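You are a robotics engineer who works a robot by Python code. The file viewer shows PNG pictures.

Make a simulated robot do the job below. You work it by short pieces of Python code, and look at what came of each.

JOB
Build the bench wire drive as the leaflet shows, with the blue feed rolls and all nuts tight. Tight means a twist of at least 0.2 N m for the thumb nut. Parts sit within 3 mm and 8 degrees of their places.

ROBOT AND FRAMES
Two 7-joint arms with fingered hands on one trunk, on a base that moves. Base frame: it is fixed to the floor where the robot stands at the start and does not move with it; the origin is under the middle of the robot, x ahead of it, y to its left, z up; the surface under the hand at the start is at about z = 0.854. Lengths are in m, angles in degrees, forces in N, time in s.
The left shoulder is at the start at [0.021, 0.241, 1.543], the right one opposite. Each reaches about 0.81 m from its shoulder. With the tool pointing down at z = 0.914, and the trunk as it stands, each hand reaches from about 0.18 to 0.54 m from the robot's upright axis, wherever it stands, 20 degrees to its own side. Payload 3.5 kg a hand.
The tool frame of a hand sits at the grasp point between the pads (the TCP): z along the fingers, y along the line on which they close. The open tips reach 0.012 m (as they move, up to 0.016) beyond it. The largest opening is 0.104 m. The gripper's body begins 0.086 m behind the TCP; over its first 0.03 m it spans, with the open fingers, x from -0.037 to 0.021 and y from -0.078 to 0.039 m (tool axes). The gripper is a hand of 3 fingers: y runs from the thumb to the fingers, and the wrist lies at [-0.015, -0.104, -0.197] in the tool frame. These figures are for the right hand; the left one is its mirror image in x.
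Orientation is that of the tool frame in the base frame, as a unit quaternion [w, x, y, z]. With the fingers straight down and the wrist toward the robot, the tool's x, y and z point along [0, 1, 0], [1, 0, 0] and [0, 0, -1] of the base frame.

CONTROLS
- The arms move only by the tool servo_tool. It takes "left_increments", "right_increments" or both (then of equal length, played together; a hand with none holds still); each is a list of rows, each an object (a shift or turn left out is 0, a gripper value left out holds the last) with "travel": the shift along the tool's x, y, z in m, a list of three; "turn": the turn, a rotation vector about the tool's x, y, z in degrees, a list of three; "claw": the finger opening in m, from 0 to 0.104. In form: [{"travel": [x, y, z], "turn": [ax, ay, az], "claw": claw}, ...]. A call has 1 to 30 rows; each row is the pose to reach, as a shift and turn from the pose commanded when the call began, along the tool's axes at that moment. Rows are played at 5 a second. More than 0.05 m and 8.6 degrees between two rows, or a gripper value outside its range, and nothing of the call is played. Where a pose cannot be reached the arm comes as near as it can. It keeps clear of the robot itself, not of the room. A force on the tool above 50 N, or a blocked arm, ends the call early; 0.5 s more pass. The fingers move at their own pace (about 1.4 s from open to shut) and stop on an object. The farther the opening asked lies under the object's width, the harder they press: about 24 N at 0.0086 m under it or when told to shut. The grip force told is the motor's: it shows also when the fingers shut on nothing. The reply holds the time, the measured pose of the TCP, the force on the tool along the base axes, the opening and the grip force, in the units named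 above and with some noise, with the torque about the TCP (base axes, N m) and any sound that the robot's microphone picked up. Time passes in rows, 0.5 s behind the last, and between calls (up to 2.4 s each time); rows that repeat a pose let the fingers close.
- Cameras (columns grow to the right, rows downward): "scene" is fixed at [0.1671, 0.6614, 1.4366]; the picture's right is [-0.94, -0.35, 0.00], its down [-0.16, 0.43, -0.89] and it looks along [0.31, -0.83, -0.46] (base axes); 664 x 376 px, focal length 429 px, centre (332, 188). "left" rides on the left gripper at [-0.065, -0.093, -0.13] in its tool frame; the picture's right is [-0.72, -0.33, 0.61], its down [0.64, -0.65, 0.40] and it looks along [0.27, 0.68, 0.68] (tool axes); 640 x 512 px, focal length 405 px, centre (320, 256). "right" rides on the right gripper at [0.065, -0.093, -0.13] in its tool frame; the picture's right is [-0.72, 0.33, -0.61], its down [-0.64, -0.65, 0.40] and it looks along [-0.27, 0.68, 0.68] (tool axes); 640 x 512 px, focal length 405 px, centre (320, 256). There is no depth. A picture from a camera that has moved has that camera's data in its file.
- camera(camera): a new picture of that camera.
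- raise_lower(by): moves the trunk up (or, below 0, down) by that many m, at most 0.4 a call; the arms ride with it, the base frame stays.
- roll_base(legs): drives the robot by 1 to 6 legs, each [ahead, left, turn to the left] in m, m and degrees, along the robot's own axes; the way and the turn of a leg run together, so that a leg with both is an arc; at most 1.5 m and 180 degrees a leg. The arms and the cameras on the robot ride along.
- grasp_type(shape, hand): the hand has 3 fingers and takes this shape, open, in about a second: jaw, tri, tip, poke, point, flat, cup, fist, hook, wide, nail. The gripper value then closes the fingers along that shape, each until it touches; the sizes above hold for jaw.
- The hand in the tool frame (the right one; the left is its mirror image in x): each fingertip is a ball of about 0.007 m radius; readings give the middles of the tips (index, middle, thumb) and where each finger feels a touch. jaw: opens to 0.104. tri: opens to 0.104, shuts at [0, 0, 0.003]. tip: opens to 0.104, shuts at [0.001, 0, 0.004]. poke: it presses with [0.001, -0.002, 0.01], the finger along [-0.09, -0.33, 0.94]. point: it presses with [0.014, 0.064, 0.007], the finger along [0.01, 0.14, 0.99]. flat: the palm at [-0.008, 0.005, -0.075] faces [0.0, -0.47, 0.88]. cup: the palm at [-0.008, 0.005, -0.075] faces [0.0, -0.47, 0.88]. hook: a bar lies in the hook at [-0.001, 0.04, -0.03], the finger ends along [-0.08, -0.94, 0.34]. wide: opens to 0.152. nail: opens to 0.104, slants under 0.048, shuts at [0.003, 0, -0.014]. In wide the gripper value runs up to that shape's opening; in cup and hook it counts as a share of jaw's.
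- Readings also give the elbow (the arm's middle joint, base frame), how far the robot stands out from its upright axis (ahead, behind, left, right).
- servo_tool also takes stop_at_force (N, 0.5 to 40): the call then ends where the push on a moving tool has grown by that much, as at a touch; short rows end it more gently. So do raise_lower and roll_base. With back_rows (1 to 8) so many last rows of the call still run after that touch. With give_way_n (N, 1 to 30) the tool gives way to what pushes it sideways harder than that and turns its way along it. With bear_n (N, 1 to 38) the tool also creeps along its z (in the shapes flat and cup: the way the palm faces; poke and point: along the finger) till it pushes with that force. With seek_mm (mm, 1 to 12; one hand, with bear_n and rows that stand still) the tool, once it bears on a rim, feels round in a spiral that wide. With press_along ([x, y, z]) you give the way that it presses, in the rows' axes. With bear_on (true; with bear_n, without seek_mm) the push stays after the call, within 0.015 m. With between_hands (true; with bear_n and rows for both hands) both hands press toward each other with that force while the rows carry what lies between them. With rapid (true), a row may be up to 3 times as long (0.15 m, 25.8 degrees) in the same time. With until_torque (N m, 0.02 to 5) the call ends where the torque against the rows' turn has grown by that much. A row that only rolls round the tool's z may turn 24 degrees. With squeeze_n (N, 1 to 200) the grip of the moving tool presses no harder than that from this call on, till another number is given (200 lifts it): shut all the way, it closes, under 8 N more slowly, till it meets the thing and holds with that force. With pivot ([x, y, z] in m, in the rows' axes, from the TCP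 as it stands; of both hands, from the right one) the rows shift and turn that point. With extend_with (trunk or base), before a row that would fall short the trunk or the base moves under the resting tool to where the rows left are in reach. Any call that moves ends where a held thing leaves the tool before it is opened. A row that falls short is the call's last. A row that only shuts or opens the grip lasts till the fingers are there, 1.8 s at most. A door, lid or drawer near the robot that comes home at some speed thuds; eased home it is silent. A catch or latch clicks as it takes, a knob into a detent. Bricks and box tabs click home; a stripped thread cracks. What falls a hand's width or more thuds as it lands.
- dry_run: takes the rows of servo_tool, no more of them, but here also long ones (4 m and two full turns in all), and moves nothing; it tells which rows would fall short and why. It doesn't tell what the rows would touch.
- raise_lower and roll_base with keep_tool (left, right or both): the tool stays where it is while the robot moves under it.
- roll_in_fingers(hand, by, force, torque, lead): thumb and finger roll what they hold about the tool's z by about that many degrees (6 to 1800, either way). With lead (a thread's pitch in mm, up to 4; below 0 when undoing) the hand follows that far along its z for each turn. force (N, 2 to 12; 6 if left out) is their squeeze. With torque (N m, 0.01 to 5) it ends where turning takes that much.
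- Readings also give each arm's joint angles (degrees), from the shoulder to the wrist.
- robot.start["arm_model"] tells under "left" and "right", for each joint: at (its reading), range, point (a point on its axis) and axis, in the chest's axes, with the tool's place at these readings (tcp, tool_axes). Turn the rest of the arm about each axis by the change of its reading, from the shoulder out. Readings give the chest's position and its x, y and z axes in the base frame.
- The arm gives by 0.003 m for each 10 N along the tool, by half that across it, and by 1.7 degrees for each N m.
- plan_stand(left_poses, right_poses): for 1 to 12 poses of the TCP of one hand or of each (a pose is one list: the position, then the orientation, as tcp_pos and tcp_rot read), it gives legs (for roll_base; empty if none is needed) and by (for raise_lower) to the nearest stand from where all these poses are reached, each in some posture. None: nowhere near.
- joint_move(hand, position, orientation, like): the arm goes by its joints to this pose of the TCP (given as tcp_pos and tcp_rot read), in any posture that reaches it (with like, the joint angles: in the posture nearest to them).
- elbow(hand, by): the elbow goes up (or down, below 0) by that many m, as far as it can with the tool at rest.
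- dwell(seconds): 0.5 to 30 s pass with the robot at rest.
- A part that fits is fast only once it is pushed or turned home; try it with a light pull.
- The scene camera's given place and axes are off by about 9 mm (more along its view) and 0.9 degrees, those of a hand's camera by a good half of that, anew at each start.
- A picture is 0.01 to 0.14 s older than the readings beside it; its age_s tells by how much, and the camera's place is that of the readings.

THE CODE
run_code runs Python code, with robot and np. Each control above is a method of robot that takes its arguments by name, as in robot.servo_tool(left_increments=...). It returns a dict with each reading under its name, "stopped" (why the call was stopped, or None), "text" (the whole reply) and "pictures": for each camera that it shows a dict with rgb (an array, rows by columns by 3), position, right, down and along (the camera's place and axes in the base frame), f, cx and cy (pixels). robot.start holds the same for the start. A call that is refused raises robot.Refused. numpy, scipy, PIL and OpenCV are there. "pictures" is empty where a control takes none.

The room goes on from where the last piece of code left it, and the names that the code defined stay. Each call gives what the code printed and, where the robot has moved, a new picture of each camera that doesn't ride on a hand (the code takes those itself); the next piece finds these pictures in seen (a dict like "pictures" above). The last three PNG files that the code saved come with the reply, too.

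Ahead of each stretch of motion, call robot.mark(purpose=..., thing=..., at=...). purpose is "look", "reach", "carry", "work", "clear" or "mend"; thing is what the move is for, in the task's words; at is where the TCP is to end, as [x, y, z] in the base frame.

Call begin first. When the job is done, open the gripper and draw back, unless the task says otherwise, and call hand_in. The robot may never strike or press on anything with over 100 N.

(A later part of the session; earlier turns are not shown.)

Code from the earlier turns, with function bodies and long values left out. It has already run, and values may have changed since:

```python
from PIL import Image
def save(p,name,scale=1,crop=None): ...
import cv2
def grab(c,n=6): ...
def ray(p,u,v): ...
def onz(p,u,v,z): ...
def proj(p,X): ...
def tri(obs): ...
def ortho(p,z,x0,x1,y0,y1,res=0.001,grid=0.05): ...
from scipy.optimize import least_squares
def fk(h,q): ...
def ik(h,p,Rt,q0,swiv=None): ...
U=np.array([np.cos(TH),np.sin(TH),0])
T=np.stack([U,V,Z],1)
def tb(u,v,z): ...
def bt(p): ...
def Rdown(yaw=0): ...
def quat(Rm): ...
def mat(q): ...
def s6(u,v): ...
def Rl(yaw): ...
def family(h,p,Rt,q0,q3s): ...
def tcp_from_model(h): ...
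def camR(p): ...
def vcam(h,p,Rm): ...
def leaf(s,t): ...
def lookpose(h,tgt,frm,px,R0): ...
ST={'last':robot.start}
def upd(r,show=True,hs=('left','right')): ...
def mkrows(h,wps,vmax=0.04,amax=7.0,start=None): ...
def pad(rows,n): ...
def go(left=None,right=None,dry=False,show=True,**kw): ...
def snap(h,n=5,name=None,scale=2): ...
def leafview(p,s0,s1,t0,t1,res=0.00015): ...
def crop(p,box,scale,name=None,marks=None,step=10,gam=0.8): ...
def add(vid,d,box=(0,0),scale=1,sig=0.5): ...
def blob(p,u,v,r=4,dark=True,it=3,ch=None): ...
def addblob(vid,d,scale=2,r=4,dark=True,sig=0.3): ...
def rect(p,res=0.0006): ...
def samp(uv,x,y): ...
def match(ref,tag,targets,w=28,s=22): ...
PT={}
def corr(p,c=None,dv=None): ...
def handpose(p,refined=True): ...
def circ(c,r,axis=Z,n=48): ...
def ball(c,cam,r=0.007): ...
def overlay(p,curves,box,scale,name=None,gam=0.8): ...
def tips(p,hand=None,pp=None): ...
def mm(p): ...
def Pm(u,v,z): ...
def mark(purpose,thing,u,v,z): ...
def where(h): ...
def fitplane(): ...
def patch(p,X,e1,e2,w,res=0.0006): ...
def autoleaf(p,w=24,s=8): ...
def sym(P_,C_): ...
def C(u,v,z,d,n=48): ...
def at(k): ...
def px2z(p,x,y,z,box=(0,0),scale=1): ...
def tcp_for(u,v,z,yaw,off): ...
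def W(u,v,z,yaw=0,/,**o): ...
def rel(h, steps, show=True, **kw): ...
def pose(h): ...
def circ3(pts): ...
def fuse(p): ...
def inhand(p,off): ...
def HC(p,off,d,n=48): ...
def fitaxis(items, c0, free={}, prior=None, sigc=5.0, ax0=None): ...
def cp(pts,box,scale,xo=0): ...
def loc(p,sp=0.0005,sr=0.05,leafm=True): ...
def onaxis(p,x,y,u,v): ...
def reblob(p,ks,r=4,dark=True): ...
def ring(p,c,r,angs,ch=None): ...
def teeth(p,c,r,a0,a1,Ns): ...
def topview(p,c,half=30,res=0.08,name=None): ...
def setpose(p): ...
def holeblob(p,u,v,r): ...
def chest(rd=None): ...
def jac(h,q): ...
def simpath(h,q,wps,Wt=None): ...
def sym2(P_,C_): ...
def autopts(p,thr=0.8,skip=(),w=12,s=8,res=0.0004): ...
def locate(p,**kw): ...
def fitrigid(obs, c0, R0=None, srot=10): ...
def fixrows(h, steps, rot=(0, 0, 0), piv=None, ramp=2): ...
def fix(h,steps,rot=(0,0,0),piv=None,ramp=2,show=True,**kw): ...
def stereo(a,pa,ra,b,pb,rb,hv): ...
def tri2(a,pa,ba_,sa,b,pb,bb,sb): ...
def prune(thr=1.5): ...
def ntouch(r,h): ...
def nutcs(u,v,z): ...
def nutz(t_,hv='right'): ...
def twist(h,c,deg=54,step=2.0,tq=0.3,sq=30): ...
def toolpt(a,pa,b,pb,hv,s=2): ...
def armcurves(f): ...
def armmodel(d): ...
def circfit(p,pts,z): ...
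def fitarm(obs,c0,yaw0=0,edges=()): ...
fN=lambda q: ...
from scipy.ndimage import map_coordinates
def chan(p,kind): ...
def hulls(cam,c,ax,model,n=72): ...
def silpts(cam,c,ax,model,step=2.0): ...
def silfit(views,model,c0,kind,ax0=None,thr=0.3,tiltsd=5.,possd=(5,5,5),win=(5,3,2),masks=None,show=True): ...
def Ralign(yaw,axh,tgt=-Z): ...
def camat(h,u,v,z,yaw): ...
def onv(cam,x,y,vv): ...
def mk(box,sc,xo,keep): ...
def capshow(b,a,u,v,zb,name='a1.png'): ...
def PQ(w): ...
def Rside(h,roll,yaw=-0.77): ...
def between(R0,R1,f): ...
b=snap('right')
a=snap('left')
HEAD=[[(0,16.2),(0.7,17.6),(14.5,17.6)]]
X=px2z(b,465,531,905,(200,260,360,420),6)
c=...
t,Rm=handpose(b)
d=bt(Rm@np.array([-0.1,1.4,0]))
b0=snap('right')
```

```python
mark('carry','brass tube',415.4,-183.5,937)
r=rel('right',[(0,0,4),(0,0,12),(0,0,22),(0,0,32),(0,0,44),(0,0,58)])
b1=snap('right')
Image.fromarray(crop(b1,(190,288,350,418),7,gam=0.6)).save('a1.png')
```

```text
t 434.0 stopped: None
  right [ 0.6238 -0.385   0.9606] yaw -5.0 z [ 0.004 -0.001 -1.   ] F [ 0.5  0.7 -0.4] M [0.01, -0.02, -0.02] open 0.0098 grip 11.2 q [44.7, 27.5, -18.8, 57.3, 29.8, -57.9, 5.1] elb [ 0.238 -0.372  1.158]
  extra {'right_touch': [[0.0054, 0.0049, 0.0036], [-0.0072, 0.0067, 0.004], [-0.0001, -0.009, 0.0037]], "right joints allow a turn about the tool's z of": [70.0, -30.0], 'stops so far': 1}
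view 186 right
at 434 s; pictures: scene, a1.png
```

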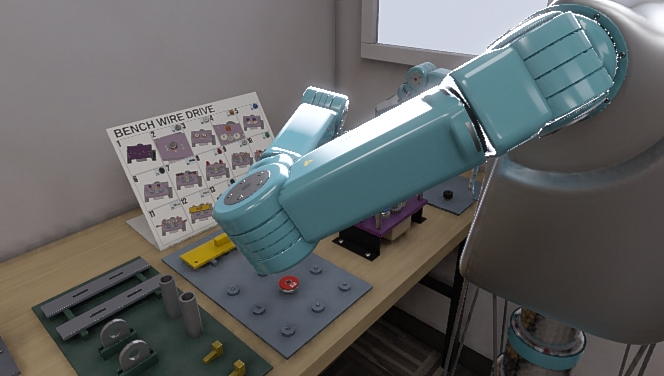

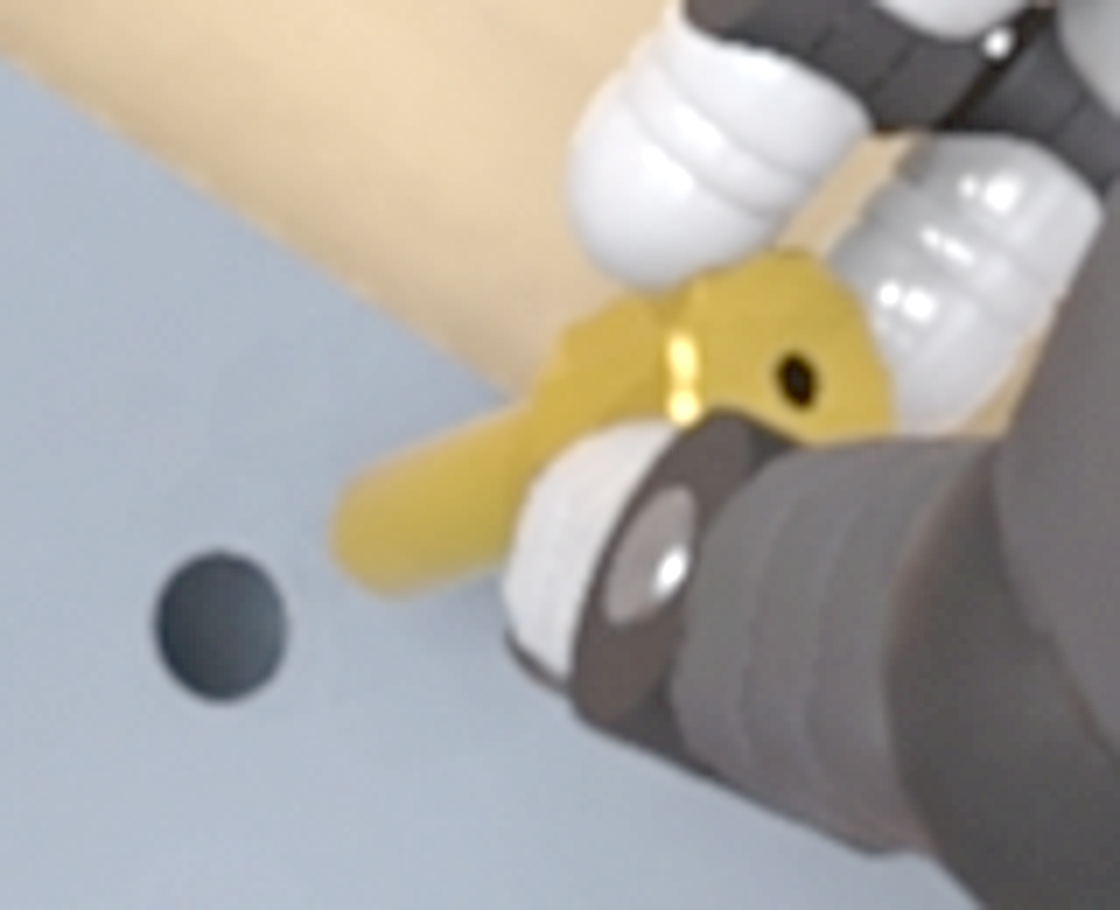

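```python
t,Rm=handpose(b1); cam=corr(b1)
hx=blob(b1,190+797/7,288+380/7,r=6); hx0=blob(b0,223+558/7,288+380/7,r=6); print(hx,hx0)
t0,R0_=handpose(b0); top0=onz(corr(b0),*hx0,0.905); print('top in hand at pick',(R0_.T@(top0-t0)*1000).round(2))
dz=(R0_.T@(top0-t0))[2]; top=onz(cam,*hx,t[2]-dz); print('top',mm(top),(Rm.T@(top-t)*1000).round(2))
bx=(190,288,350,418)
pts=cp([(329,540),(337,500),(362,470),(340,572),(368,594),(400,600)],bx,7)
for Lg in (44,46,48,50):
    c,ax,d=fitaxis([(b1,[np.array(hx)],0,0),(b1,pts,Lg,'d')],top,{'d':(10,1.0)},sigc=0.2)
for lp in ((424,98,1032,-48),(390,10,1025,-55),(380,-10,1020,-55),(370,0,1015,-50)):
    cm=camat('left',*lp); print(lp,mm(cm['position']),[proj(cm,Pm(*x)).round(0).tolist() for x in ((415.5,-169,937),(415,-190,937),(415,-235,937),(396.8,-36.3,964),(438,9,940))])
```

```text
(np.float64(303.89657565421015), np.float64(342.4074502541461)) (np.float64(302.78325526588867), np.float64(342.43653395290056))
top in hand at pick [-1.93  0.49 -0.28]
top [ 622.8 -386.3  962.1] [-2.4   0.86 -0.27]
c [ 622.8 -386.3  962.1] axis [-0.023  0.077 -0.997] tilt 4.6 {'d': 9.33} sd [0.14 0.15 0.17] [0.4 0.4] rms 0.33
c [ 622.8 -386.3  962.1] axis [ 0.001  0.055 -0.999] tilt 3.1 {'d': 9.45} sd [0.14 0.15 0.17] [0.4 0.4] rms 0.29
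c [ 622.8 -386.3  962.1] axis [ 0.022  0.035 -0.999] tilt 2.4 {'d': 9.57} sd [0.14 0.15 0.17] [0.3 0.3] rms 0.25
c [ 622.8 -386.3  962.1] axis [ 0.041  0.017 -0.999] tilt 2.6 {'d': 9.68} sd [0.14 0.15 0.17] [0.3 0.3] rms 0.23
(424, 98, 1032, -48) [ 313.7  123.1 1161.6] [[488.0, 35.0], [491.0, 15.0], [497.0, -24.0], [482.0, 151.0], [424.0, 241.0]]
(390, 10, 1025, -55) [ 283.5   48.4 1154.6] [[400.0, 143.0], [402.0, 122.0], [406.0, 81.0], [392.0, 286.0], [347.0, 373.0]]
(380, -10, 1020, -55) [ 273.5   28.4 1149.6] [[383.0, 164.0], [386.0, 142.0], [390.0, 99.0], [369.0, 318.0], [326.0, 404.0]]
(370, 0, 1015, -50) [ 260.6   28.9 1144.6] [[387.0, 144.0], [392.0, 122.0], [400.0, 78.0], [356.0, 296.0], [312.0, 376.0]]
at 434 s; pictures: none, as the robot has not moved
```

```python
axh=Rm.T@(T@np.array([0.03,0.026,-0.999])); axh/=np.linalg.norm(axh); toph=Rm.T@(top-t)*1000; print(axh,toph)
BAX=T@np.array([0.0135,1,0]); BAX/=np.linalg.norm(BAX)
Rs=Ralign(Rside('right',33),axh,BAX); print(bt(Rs[:,2]),bt(Rs[:,1]))
BR=Pm(415.6,-169.2,937); pt=BR-BAX*(0.049+0.020)-Rs@toph/1000; print(mm(pt))
R0=Rdown(-5); p=mm(pt)
wr=[W(600,-372,988,between(R0,Rs,0.12)),W(520,-325,998,between(R0,Rs,0.5)),W(440,-268,972,between(R0,Rs,0.92)),W(p[0]+2,p[1]-8,p[2]+8,Rs),W(*p,Rs,v=0.01)]
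wl=[W(385,15,1022,-50,n=10)]
go(left=wl,right=wr,dry=True)
```

```text
[0.0302 0.0224 0.9993] [-2.3962  0.8569 -0.2707]
[-0.0217  0.9997 -0.0131] [ 0.8385  0.0111 -0.5448]
[ 415.2 -237.9  939.5]
18 every row is in reach
left fingertips at the last pose, as now bent (base frame): [[0.369, -0.15, 1.017], [0.385, -0.144, 1.017], [0.355, -0.094, 1.018]]
right fingertips at the last pose, as now bent (base frame): [[0.318, -0.37, 0.944], [0.311, -0.367, 0.927], [0.296, -0.363, 0.948]]
at 434 s; pictures: scene
```

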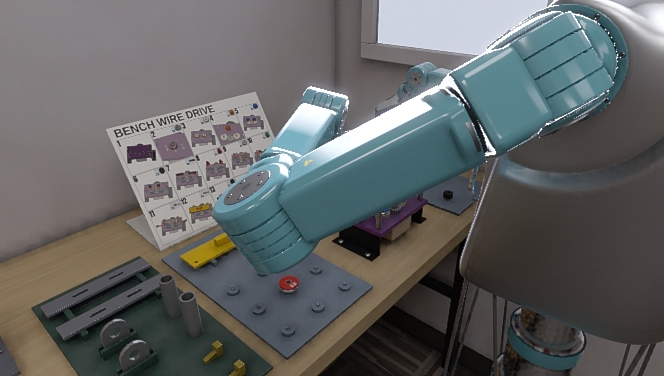

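```python
r=go(left=wl,right=wr)
b=snap('right'); a=snap('left')
locate(a,skip=('bL1','bL2','bL3','bL4','studL','bR2')); locate(b,skip=('bL1','bL2','bL3','bL4','studL','bR2'))
save(b,'a1.png',1.5); save(a,'a2.png',1.5)
```

```text
t 438.0 stopped: None
  left [0.3836 0.0154 1.0216] yaw -49.8 z [ 0.003 -0.001 -1.   ] F [-0.6 -0.5  0.6] M [0.0, 0.02, 0.01] open 0.0415 grip 0.0 q [50.8, 29.9, -68.8, 119.0, 39.6, -71.4, 29.0] elb [0.246 0.367 1.167]
  right [ 0.4151 -0.2385  0.9399] yaw 1.3 z [-0.027  1.    -0.006] F [0.9 0.9 0. ] M [-0.04, -0.02, 0.0] open 0.009 grip 13.1 q [5.4, 15.1, 19.1, 73.6, 85.0, -79.4, 22.1] elb [ 0.078 -0.328  1.056]
  extra {'right_touch': [[0.0048, 0.0046, 0.0039], [-0.007, 0.0067, 0.0047], [-0.0008, -0.0092, 0.0029]], "left joints allow a turn about the tool's z of": [200.0, -60.0], "right joints allow a turn about the tool's z of": [100.0, -50.0], 'stops so far': 1}
view 187 right
view 188 left
leaf matches 188 9
loc 188 21 [0.06 0.2  0.05] [0.002 0.041 0.039] rms 0.23 [('bR1', [-0.1, 0.1]), ('bR3', [0.4, -0.2]), ('bR4', [-0.7, 0.3]), ('pivL', [-0.4, -0.1]), ('pivR', [-0.1, 0.7]), ('studR', [0.4, -0.5]), ('scr3', [-0.0, 0.3]), ('tubeA', [0.0, 0.1]), ('nL', [0.1, -0.0]), ('nR', [-0.0, -0.2]), ('oh1', [0.1, -0.2]), ('oh2', [-0.1, 0.2])]
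leaf matches 187 67
loc 187 67 [-1.29 -0.1  -0.02] [ 0.041 -0.121  0.013] rms 0.10 []
at 438 s; pictures: scene, a1.png, a2.png
```

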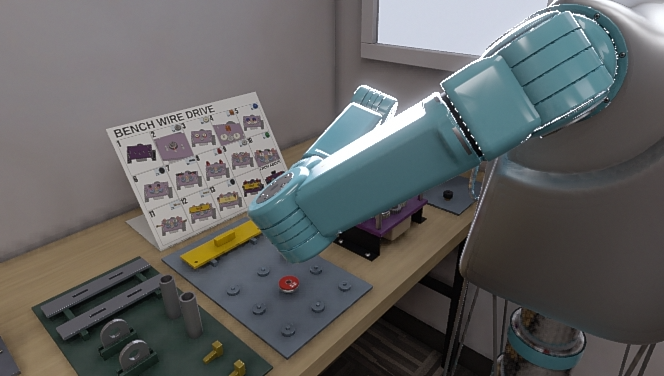

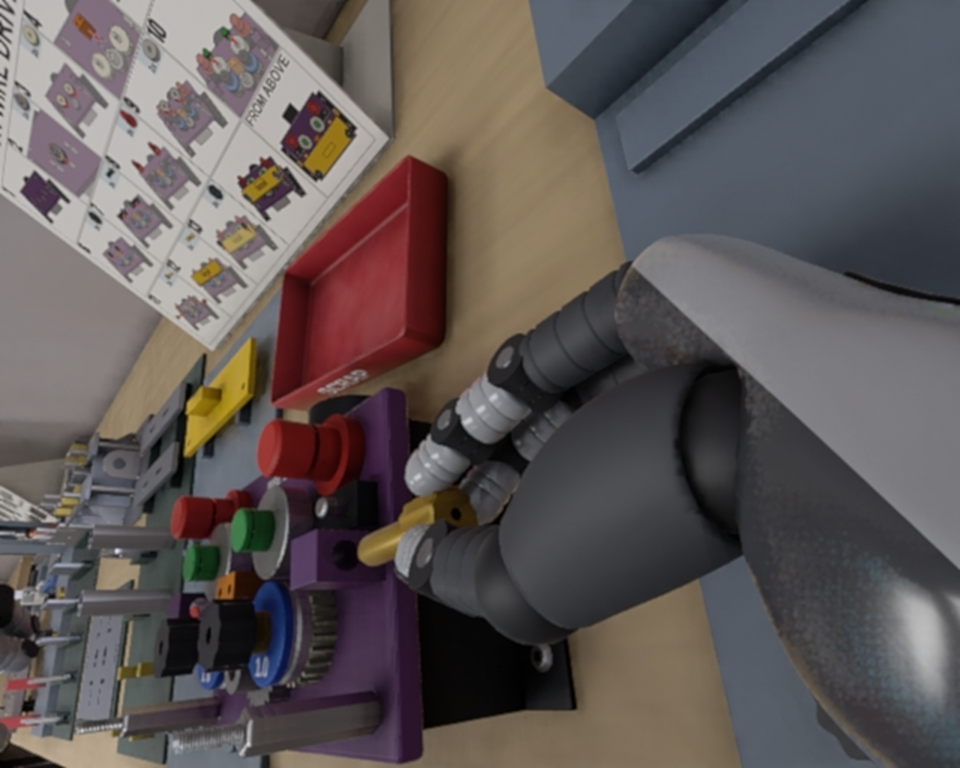

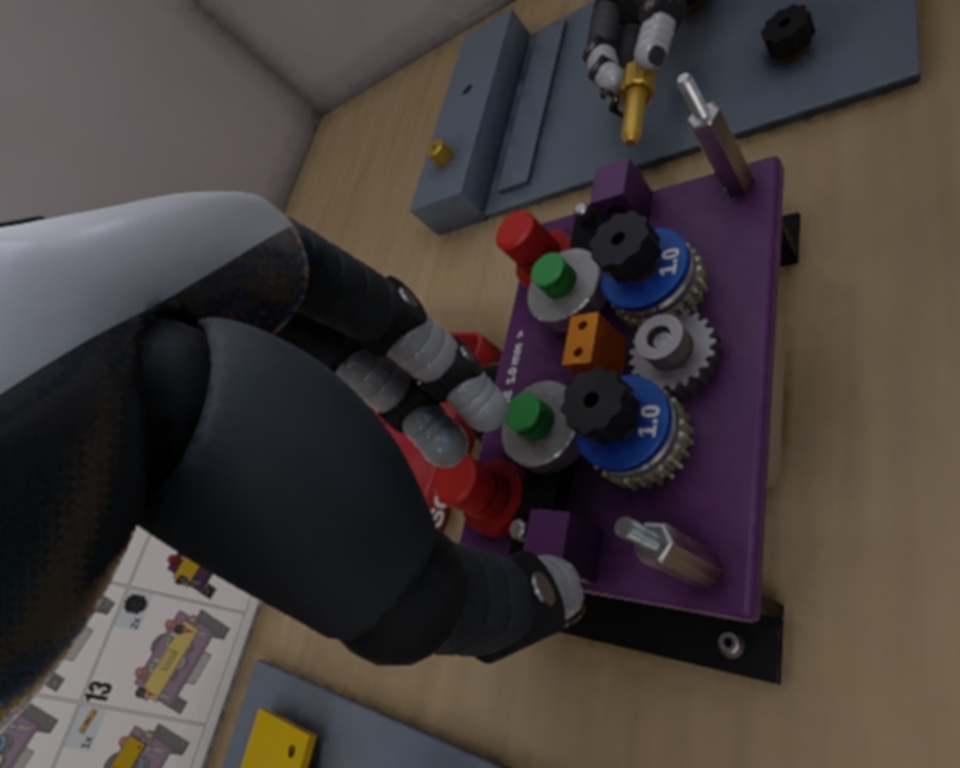

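```python
print({k:at(k).round(1).tolist() for k in PT if k[:2] in('bR','bL') or k in('pivR','studR','nR','nL','oh1','oh2','redA','redB')})
bb=(185,310,325,410); ba=(385,25,455,150)
cur=[(np.array([PT[k]]),0) for k in ('bR1','bR2','bR3','bR4','pivR')]+[(circ(BR,0.005,BAX,40),2)]
Image.fromarray(overlay(b,cur,bb,11,gam=0.55)).save('a1.png')
Image.fromarray(overlay(a,cur,ba,9,gam=0.55)).save('a2.png')
```

```text
{'bL1': [409.6, 23.7, 948.2], 'bL2': [426.9, 23.8, 948.2], 'bL3': [426.5, 2.5, 948.2], 'bL4': [409.0, 2.4, 948.3], 'bR1': [407.1, -147.6, 948.1], 'bR2': [424.1, -147.7, 948.4], 'bR3': [424.2, -169.3, 948.3], 'bR4': [406.9, -168.7, 947.9], 'pivR': [436.1, -154.6, 939.9], 'redA': [504.8, 155.1, 878.9], 'redB': [425.9, 234.1, 879.0], 'studR': [363.6, -158.0, 986.8], 'nL': [396.8, -36.3, 964.7], 'nR': [395.8, -108.2, 964.8], 'oh1': [416.9, -79.3, 948.8], 'oh2': [417.0, -66.3, 948.8]}
at 438 s; pictures: a1.png, a2.png
```

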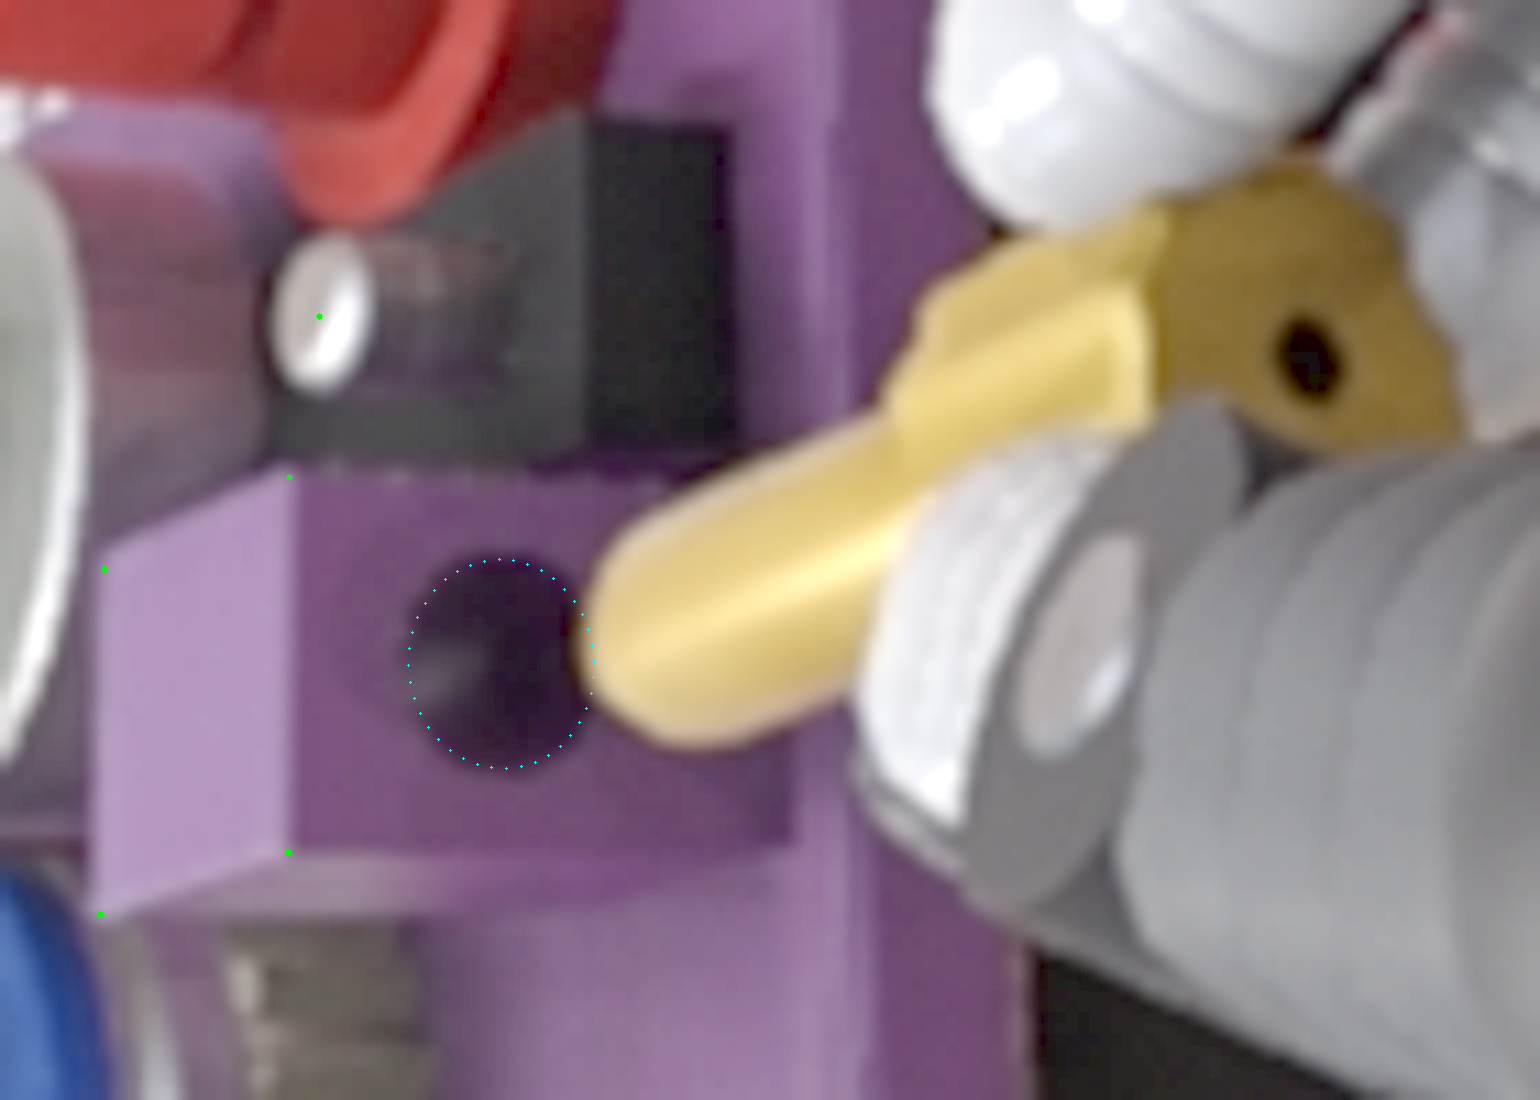

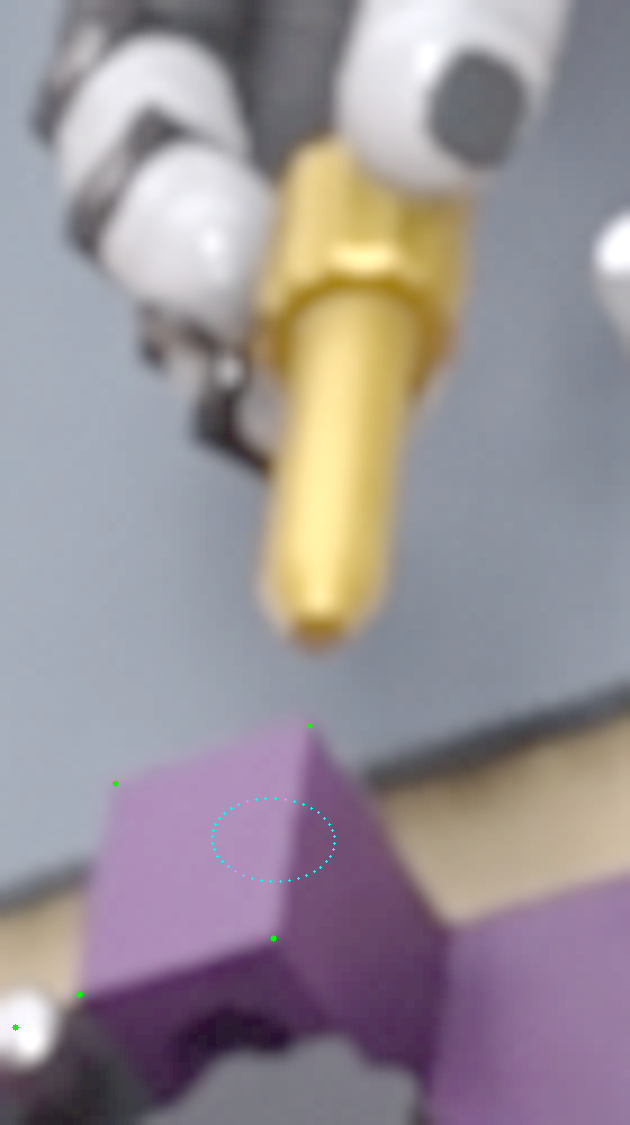

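```python
def tubefit(views,c0,ax0,shape,freeshape=False,holes=(),masks=None,win=(4,3,2),show=True,name='a.png',thr=0.3):
    # shape: (d shank, L shoulder, L end, d end)
    c0=Pm(*c0); e1=np.cross(ax0,U); e1/=np.linalg.norm(e1); e2=np.cross(ax0,e1); n=len(views)
    def un(x):
        ax=ax0+e1*np.radians(x[3])+e2*np.radians(x[4]); s=np.array(shape)+x[5:9]
        return c0+T@x[:3]/1000,ax/np.linalg.norm(ax),[[(0,16.2),(0.7,17.6),(14.5,17.6)],[(14.5,s[0]),(s[1],s[0]),(s[2],s[3])]],s
    x=np.zeros(9+n); CH=[chan(p,'brass') for p in views]; cams=[corr(p) for p in views]
    for w in win:
        c,ax,model,_=un(x); meas=[]
        for vi,(cam,(g,ratio)) in enumerate(zip(cams,CH)):
            for si,i0,i1,f,q,nr in silpts(cam,c,ax,model):
                if masks and masks[vi] is not None and masks[vi](q): continue
                if si==0: continue
                s_=np.arange(-w-2,w+2.01,0.25); xy=q+np.outer(s_,nr)-0.5; pr=map_coordinates(g,[xy[:,1],xy[:,0]],order=1,mode='nearest'); rt=map_coordinates(ratio,[xy[:,1],xy[:,0]],order=1,mode='nearest')
                d=pr[:-4]-pr[4:]; k=6+np.argmax(d[6:-6])
                if k<=6 or k>=len(d)-7 or d[k]<2.0: continue
                if rt[k+2-7]<thr or rt[min(k+2+8,len(rt)-1)]>thr: continue
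                off=0.5*(d[k-1]-d[k+1])/(d[k-1]-2*d[k]+d[k+1]-1e-9); meas.append((vi,si,i0,i1,f,nr,q+nr*(s_[k+2]+0.25*off)))
        def fun(x):
            c,ax,model,s=un(x); PTS=[[np.vstack([proj(cam,circ(c+ax*dep/1000,dia/2000,ax,72)) for dep,dia in seg]) for seg in model] for cam in cams]
            hh=[(proj(cams[vi],c+ax*(s[2] if dep=='end' else dep)/1000)-px)/sg for vi,px,dep,sg in holes]
            return np.r_[[((PTS[vi][si][i0]*(1-f)+PTS[vi][si][i1]*f-m)@nr+x[9+vi])/0.5 for vi,si,i0,i1,f,nr,m in meas],np.ravel(hh),x[:3]/5,x[3:5]/10,x[5:9]/(np.array([0.5,3,3,1.5]) if freeshape else 0.02),x[9:]/0.6]
        sol=least_squares(fun,x,loss='soft_l1'); x=sol.x
    c,ax,model,s=un(x); sd=np.sqrt(np.diag(np.linalg.inv(sol.jac.T@sol.jac)))
    print('top',(bt(c)*1000).round(2),'end',(bt(c+ax*s[2]/1000)*1000).round(2),'axis',bt(ax).round(3),'shape',s.round(2),'sd',sd[:9].round(2),'grow',x[9:].round(2),'n',[sum(m[0]==i for m in meas) for i in range(n)])
    ims=[]
    for vi,(p,cam) in enumerate(zip(views,cams)):
        sp=np.array([m[4] for m in silpts(cam,c,ax,model,1.5)]); ctr=(sp.max(0)+sp.min(0))/2; hw=int((sp.max(0)-sp.min(0)).max()/2+14); box=(int(ctr[0])-hw,int(ctr[1])-hw,int(ctr[0])+hw,int(ctr[1])+hw); sc=880/(2*hw)
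        im=cv2.resize(crop(p,box,sc,gam=0.6),(880,880))
        for q in sp: cv2.circle(im,tuple(int(round(k)) for k in (q-box[:2])*sc-.5),1,(0,255,255),-1)
        for m in meas:
            if m[0]==vi: cv2.circle(im,tuple(int(round(k)) for k in (m[6]-box[:2])*sc-.5),1,(255,0,0),-1)
        ims.append(im)
    Image.fromarray(np.hstack(ims)).save(name)
    return c,ax,s
hx=blob(b,185+1310/11,310+360/11,r=6); print(hx)
t,Rm=handpose(b); c0=mm(t+Rm@toph/1000); print(c0,bt(Rm@axh))
c,ax,sh=tubefit([b,a],tuple(c0),Rm@axh,(10,47,52,4.5),True,holes=[(0,np.array(hx),0,0.15),(1,np.array([385+316/9,25+636/9]),'end',0.7)],masks=[lambda q:q[0]>262,lambda q:q[1]<68])
print('in hand',(Rm.T@(c-t)*1000).round(2),(Rm.T@ax).round(3))
```

```text
(np.float64(304.04776119593174), np.float64(342.74514924328423))
[ 414.6 -237.6  938.4] [0.0093 0.9999 0.0077]
top [ 413.6  -240.74  940.8 ] end [ 411.91 -186.57  940.91] axis [-0.031  1.     0.002] shape [ 9.6  48.44 54.2   3.77] sd [0.46 1.63 1.25 1.47 0.57 0.5  1.52 1.59 0.94] grow [-0.87  0.03] n [26, 32]
in hand [-1.01 -1.36 -3.44] [ 0.003 -0.009  1.   ]
at 438 s; pictures: a.png
```

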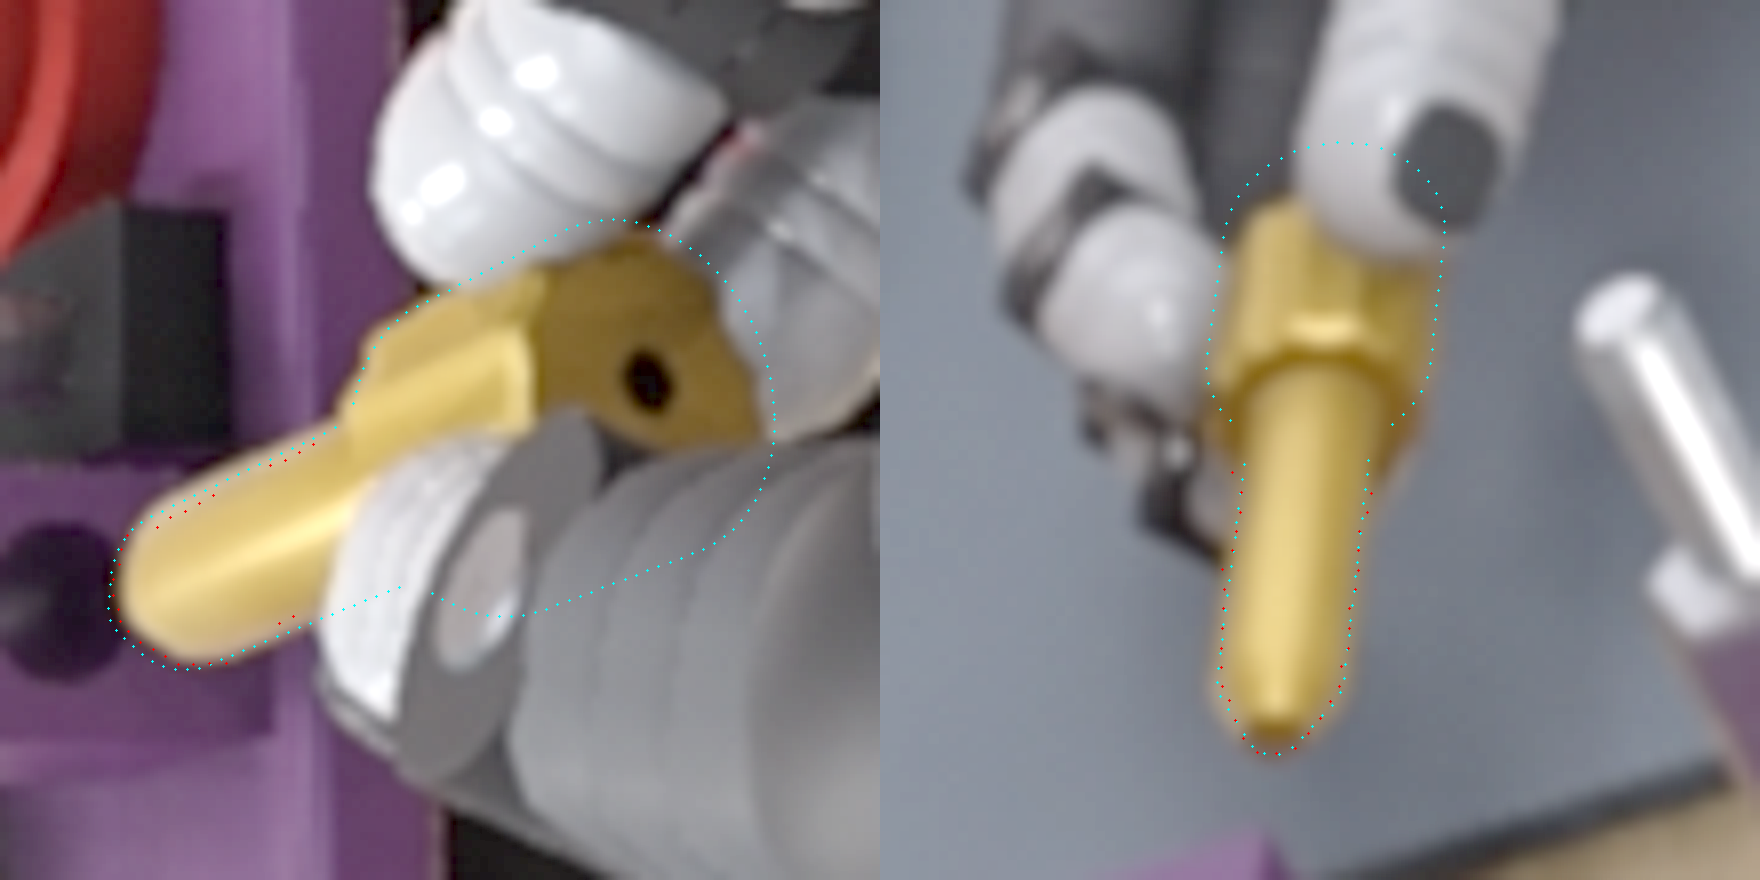

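```python
def raydir(cam,q):
    d=cam['along']+cam['right']*(q[0]-cam['cx'])/cam['f']+cam['down']*(q[1]-cam['cy'])/cam['f']; return d/np.linalg.norm(d)
def tubefit2(own,hole,edges,pts,rims,ax0,zin=-0.3,shape=(10,45.5,51),ssd=(0.3,3,3)):
    t,Rm=handpose(own); cam=corr(own); d=raydir(cam,hole); k=(zin/1000-(cam['position']-t)@Rm[:,2])/(d@Rm[:,2]); c0=cam['position']+k*d
    e1=np.cross(ax0,U); e1/=np.linalg.norm(e1); e2=np.cross(ax0,e1)
    def un(x):
        ax=ax0+e1*np.radians(x[3])+e2*np.radians(x[4]); return c0+x[:3]/1000,ax/np.linalg.norm(ax),np.array(shape)+x[5:8]
    def f(x):
        c,ax,s=un(x); D={'sh':s[1],'end':s[2]}; o=list((proj(cam,c)-hole)/0.15)+[((c-t)@Rm[:,2]*1000-zin)/0.4]
        for p,qs in edges:
            cm=corr(p)
            for q in qs:
                dd=raydir(cm,q); n=np.cross(dd,ax); n/=np.linalg.norm(n); rg=np.linalg.norm(c+ax*0.03-cm['position'])
                o.append((abs((c-cm['position'])@n)-s[0]/2000)/rg*405/0.5)
        for p,q,dep,sg in pts: o+=list((proj(corr(p),c+ax*D.get(dep,dep)/1000)-q)/sg)
        for p,qs,dep,dia in rims:
            uv=proj(corr(p),circ(c+ax*D.get(dep,dep)/1000,(dia or s[0])/2000,ax,360))
            for q in qs:
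                i=np.argmin(((uv-q)**2).sum(1)); tt=uv[(i+1)%360]-uv[i-1]; tt/=np.linalg.norm(tt); o.append(((q[0]-uv[i,0])*tt[1]-(q[1]-uv[i,1])*tt[0])/0.6)
        return np.r_[o,x[3:5]/8,x[5:8]/ssd]
    sol=least_squares(f,np.zeros(8),loss='soft_l1'); c,ax,s=un(sol.x); sd=np.sqrt(np.diag(np.linalg.inv(sol.jac.T@sol.jac)))
    print('top',(bt(c)*1000).round(2),'shoulder',(bt(c+ax*s[1]/1000)*1000).round(2),'end',(bt(c+ax*s[2]/1000)*1000).round(2),'axis',bt(ax).round(3),'shape',s.round(2),'sd',sd.round(2),'\nres',sol.fun.round(1))
    print('in hand',(Rm.T@(c-t)*1000).round(2),(Rm.T@ax).round(3))
    return c,ax,s
def tubecur(c,ax,s): return [(circ(c,0.0088,ax,48),1),(circ(c+ax*0.0145,0.0088,ax,48),1),(circ(c+ax*0.0145,s[0]/2000,ax,32),0),(circ(c+ax*s[1]/1000,s[0]/2000,ax,32),0),(circ(c+ax*s[2]/1000,0.002,ax,16),3)]
c,ax,sh=tubefit2(b,np.array(hx),[(b,cp([(660,510),(760,462),(860,415),(760,735),(850,705)],bb,11)),(a,cp([(278,420),(268,510),(260,580),(410,400),(397,490),(390,570)],ba,9))],
   [(a,cp([(316,636)],ba,9)[0],'end',0.5)],[(b,cp([(595,580),(620,715),(700,748)],bb,11),'sh',None),(a,cp([(358,288)],ba,9),14.5,None)],Rm@axh)
Image.fromarray(np.hstack([overlay(b,tubecur(c,ax,sh),bb,9,gam=0.55),overlay(a,tubecur(c,ax,sh),(385,25,455,125),9,gam=0.55)])).save('a1.png')
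```

```text
top [ 414.53 -237.42  938.24] shoulder [ 412.83 -192.52  939.74] end [ 412.63 -187.34  939.91] axis [-0.038  0.999  0.033] shape [10.65 44.96 50.15] sd [0.23 0.31 0.29 1.25 0.58 0.21 1.53 1.13] 
res [-0.  -0.1  0.4  0.2  0.3  0.3  0.4  1.3  0.8  0.2 -0.2 -0.1 -0.5  0.1 -0.   0.  -0.3  0.3 -0.4  0.7 -0.2  0.3  2.2 -0.2 -0.3]
in hand [-2.59  0.87 -0.13] [ 0.026 -0.031  0.999]
at 438 s; pictures: a1.png
```

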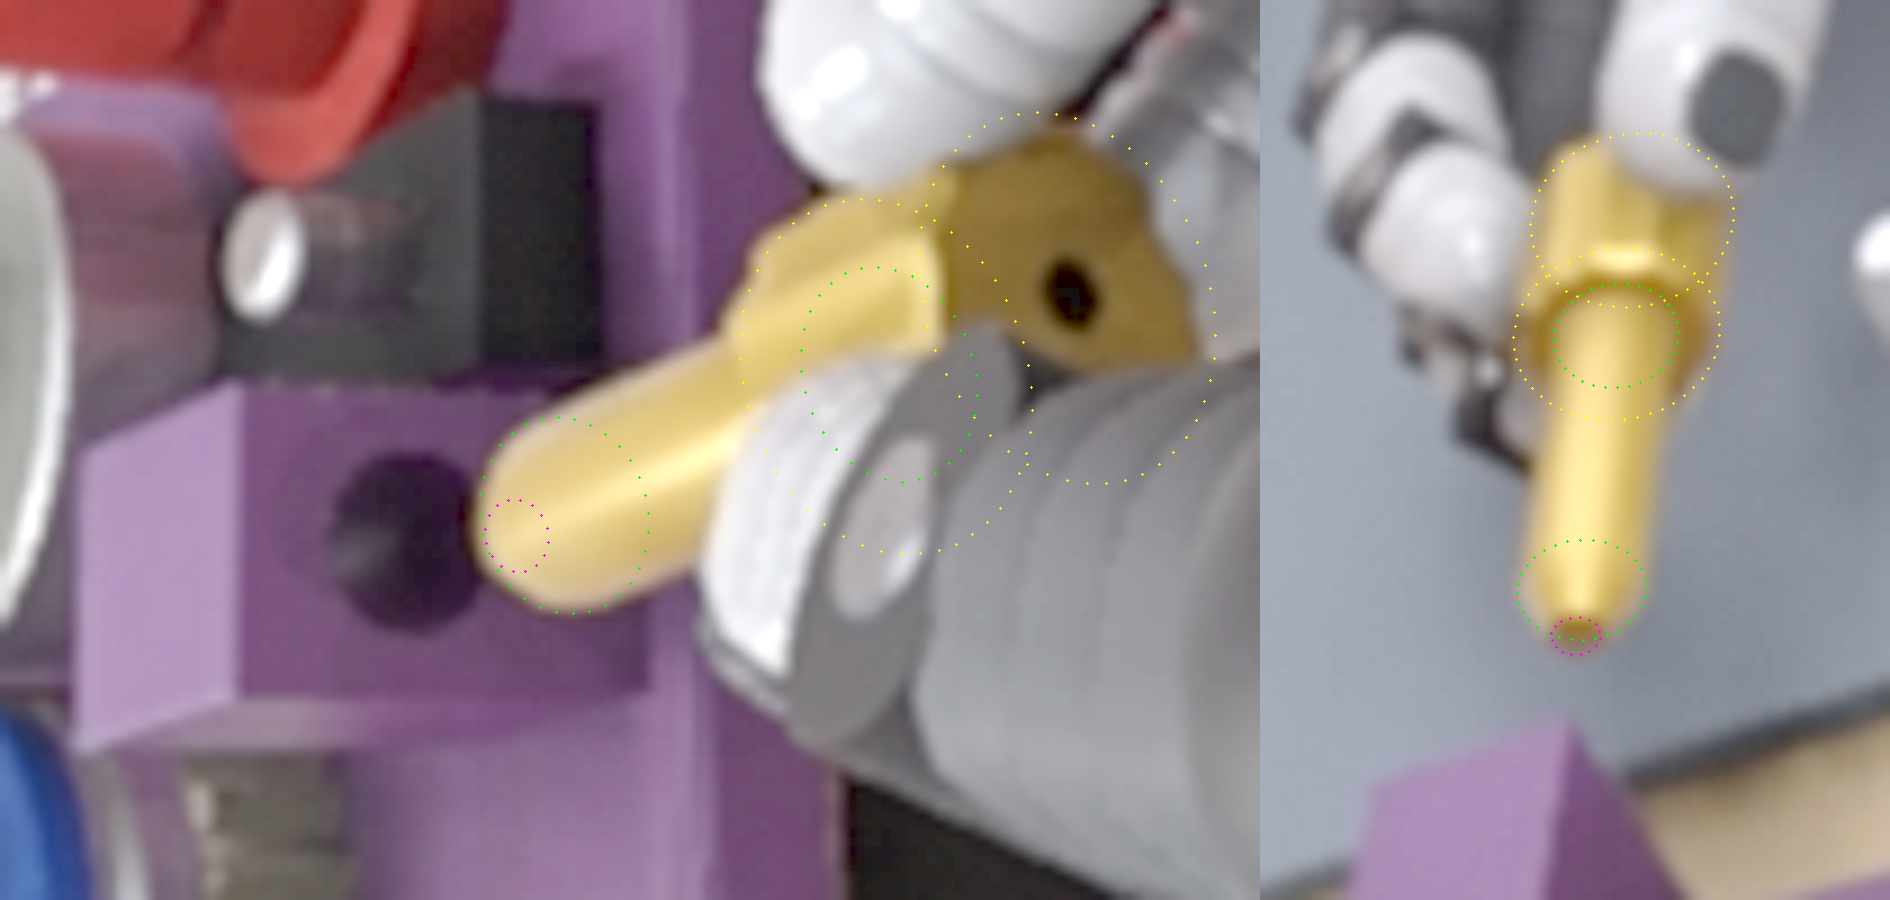

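```python
t,Rm=handpose(b); TH=(Rm.T@(c-t),Rm.T@ax,sh.copy())
end=c+ax*sh[2]/1000; tgt=BR-BAX*0.003; dlt=mm(tgt)-mm(end); cr=bt(np.cross(ax,BAX)); rot=np.degrees(cr); print(dlt,rot)
r=fix('right',[(dlt[0]*.6,dlt[1]*.4,dlt[2]*.6),(dlt[0],dlt[1]*.75,dlt[2]),tuple(dlt),tuple(dlt)],rot=tuple(rot),piv=tuple(mm(end)),stop_at_force=4)
b=snap('right'); a=snap('left')
locate(a,skip=('bL1','bL2','bL3','bL4','studL','bR2')); locate(b,skip=('bL1','bL2','bL3','bL4','studL','bR2'))
def tubeshow(own,oth,TH,B,bax,name='a1.png'):
    t,Rm=handpose(own); c=t+Rm@TH[0]; ax=Rm@TH[1]; s=TH[2]
    print('pred top',mm(c),'end',mm(c+ax*s[2]/1000),'axis',bt(ax).round(3))
    ims=[];BX=[]
    for p in (own,oth):
        cam=corr(p); X=c+ax*0.032; q=proj(cam,X); hw=int(405*0.034/((X-cam['position'])@cam['along'])); box=(int(q[0])-hw,int(q[1])-hw,int(q[0])+hw,int(q[1])+hw); BX.append(box)
        ims.append(cv2.resize(overlay(p,tubecur(c,ax,s)+[(circ(B,0.0052,bax,40),2)],box,900/(2*hw),gam=0.55),(900,900)))
    Image.fromarray(np.hstack(ims)).save(name); print(BX); return BX
BX=tubeshow(b,a,TH,BR,BAX)
```

```text
[ 3.  15.1 -2.9] [-1.913   0.0258 -2.9393]
t 439.4 stopped: None
  right [ 0.4155 -0.224   0.9385] yaw -3.2 z [ 0.028  0.999 -0.043] F [ 0.5  0.7 -0.4] M [-0.02, 0.01, -0.01] open 0.009 grip 14.9 q [2.0, 12.5, 18.8, 80.3, 81.7, -74.9, 25.5] elb [ 0.058 -0.316  1.045]
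  extra {'right_touch': [[0.005, 0.0044, 0.0038], [-0.0071, 0.0072, 0.0037], [-0.0014, -0.0087, 0.0029]], "right joints allow a turn about the tool's z of": [110.0, -60.0], 'stops so far': 1}
view 189 right
view 190 left
leaf matches 190 9
loc 190 20 [0.03 0.11 0.08] [-0.     0.048  0.038] rms 0.26 [('bR1', [-0.0, 0.1]), ('bR3', [1.0, -0.6]), ('pivL', [-0.2, -0.4]), ('pivR', [-0.2, 0.7]), ('studR', [0.4, -0.4]), ('scr3', [-0.0, 0.3]), ('tubeA', [-0.0, 0.2]), ('nL', [-0.0, -0.1]), ('nR', [-0.0, -0.1]), ('oh1', [-0.0, -0.1]), ('oh2', [-0.0, 0.2])]
leaf matches 189 66
loc 189 66 [-0.98 -0.31 -0.38] [ 0.064 -0.126 -0.012] rms 0.09 []
pred top [ 414.7 -222.8  937. ] end [ 415.5 -172.7  937. ] axis [ 0.017  1.    -0.001]
[(190, 288, 334, 432), (375, 51, 463, 139)]
at 439 s; pictures: scene, a1.png
```

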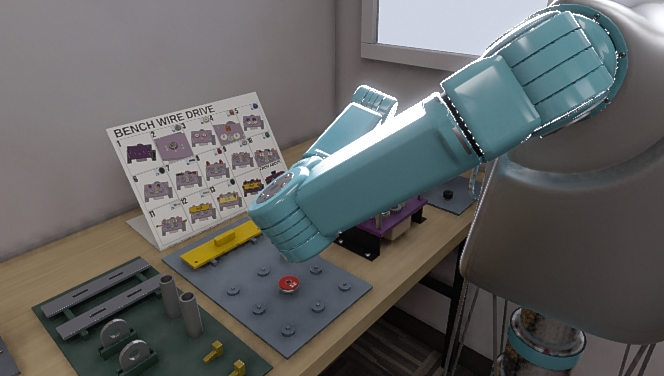

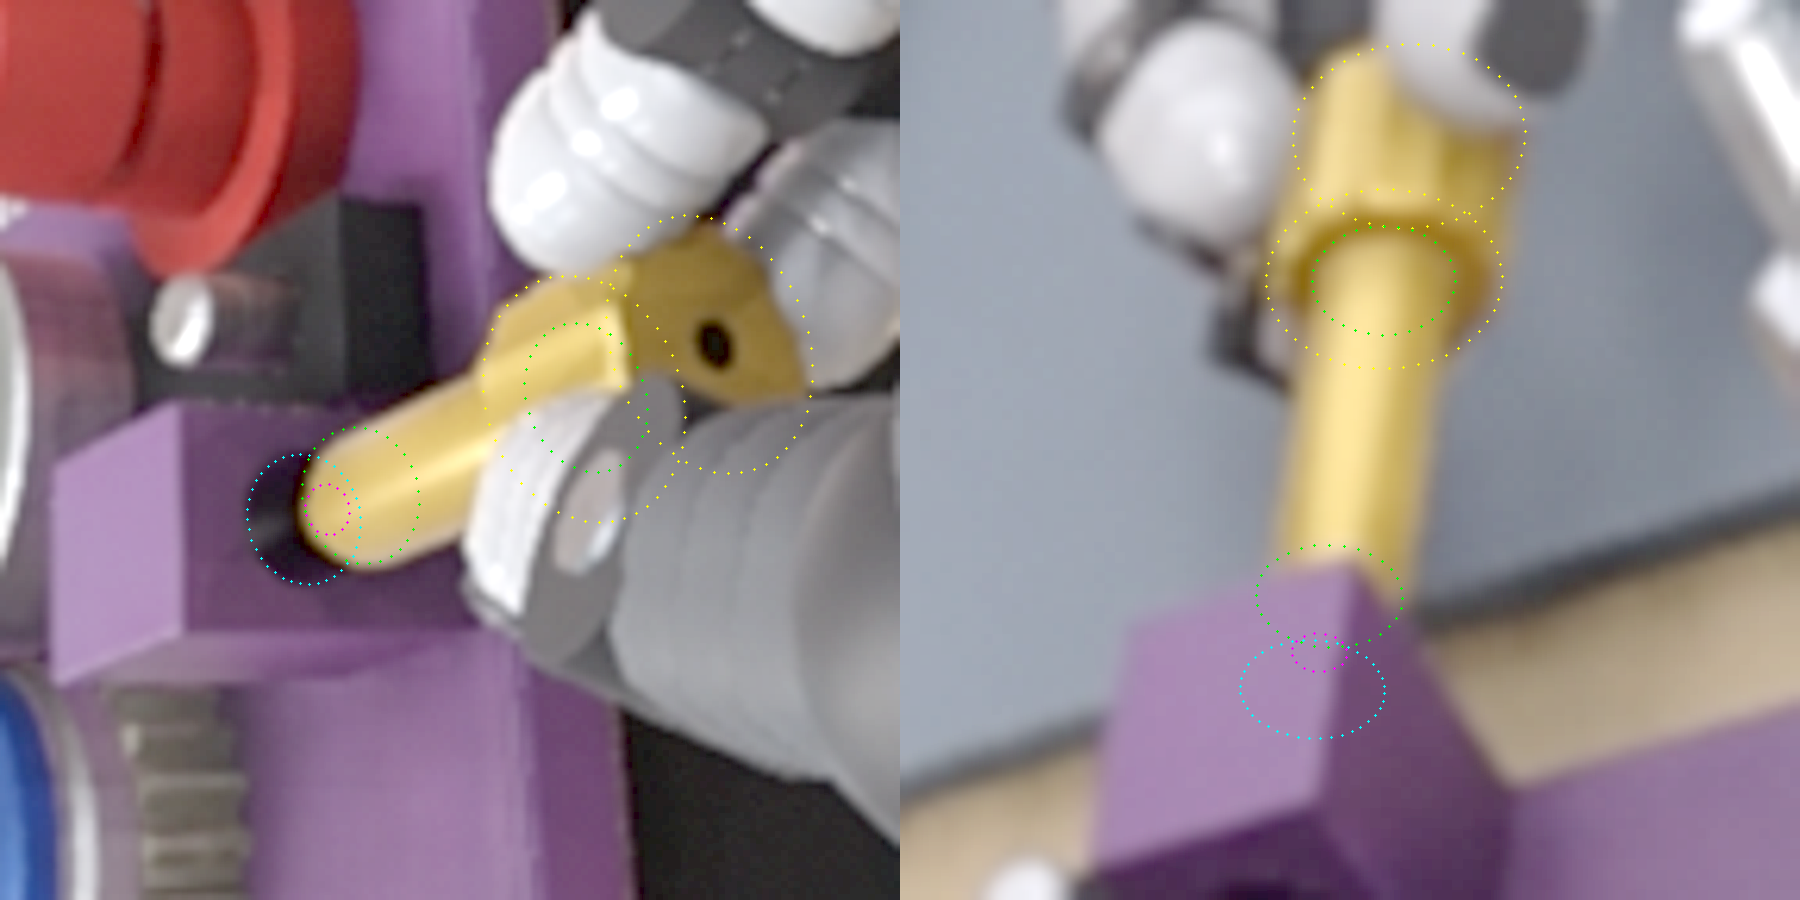

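```python
mark('work','brass tube',415.5,-184,938.5)
st=[(0.4+0.0135*k,k,0.3) for k in (2,4,6,8,10,13,16,20,24,28,32)]
r=rel('right',st,stop_at_force=4)
b=snap('right'); a=snap('left')
locate(a,skip=('bL1','bL2','bL3','bL4','studL','bR2')); locate(b,skip=('bL1','bL2','bL3','bL4','studL','bR2'))
BX=tubeshow(b,a,TH,BR,BAX)
```

```text
t 442.2 stopped: None
  right [ 0.4167 -0.1923  0.9395] yaw -3.2 z [ 0.028  0.999 -0.043] F [-0.7 -0.2 -2.7] M [-0.03, 0.02, 0.04] open 0.0095 grip 14.7 q [0.3, 12.1, 13.3, 83.8, 81.7, -69.6, 28.1] elb [ 0.051 -0.313  1.047]
  extra {'right_touch': [[0.0044, 0.0048, 0.0028], [-0.0057, 0.0072, 0.0041], [-0.0006, -0.0089, 0.0034]], "right joints allow a turn about the tool's z of": [110.0, -70.0], 'stops so far': 1}
view 191 right
view 192 left
leaf matches 192 9
loc 192 19 [0.15 0.2  0.06] [0.007 0.038 0.039] rms 0.19 [('bR1', [-0.1, 0.2]), ('pivL', [-0.2, -0.5]), ('pivR', [0.0, 0.8]), ('studR', [0.2, -0.4]), ('scr3', [0.0, 0.2]), ('tubeA', [-0.0, 0.0]), ('nL', [0.0, 0.0]), ('nR', [-0.0, -0.2]), ('oh1', [0.0, -0.1]), ('oh2', [-0.0, 0.2])]
leaf matches 191 59
loc 191 59 [-0.49 -0.28 -0.28] [ 0.081 -0.103 -0.003] rms 0.10 []
pred top [ 416.3 -191.3  937.8] end [ 417.1 -141.2  937.6] axis [ 0.016  1.    -0.002]
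[(190, 288, 334, 432), (366, 84, 456, 174)]
at 442 s; pictures: scene, a1.png
```

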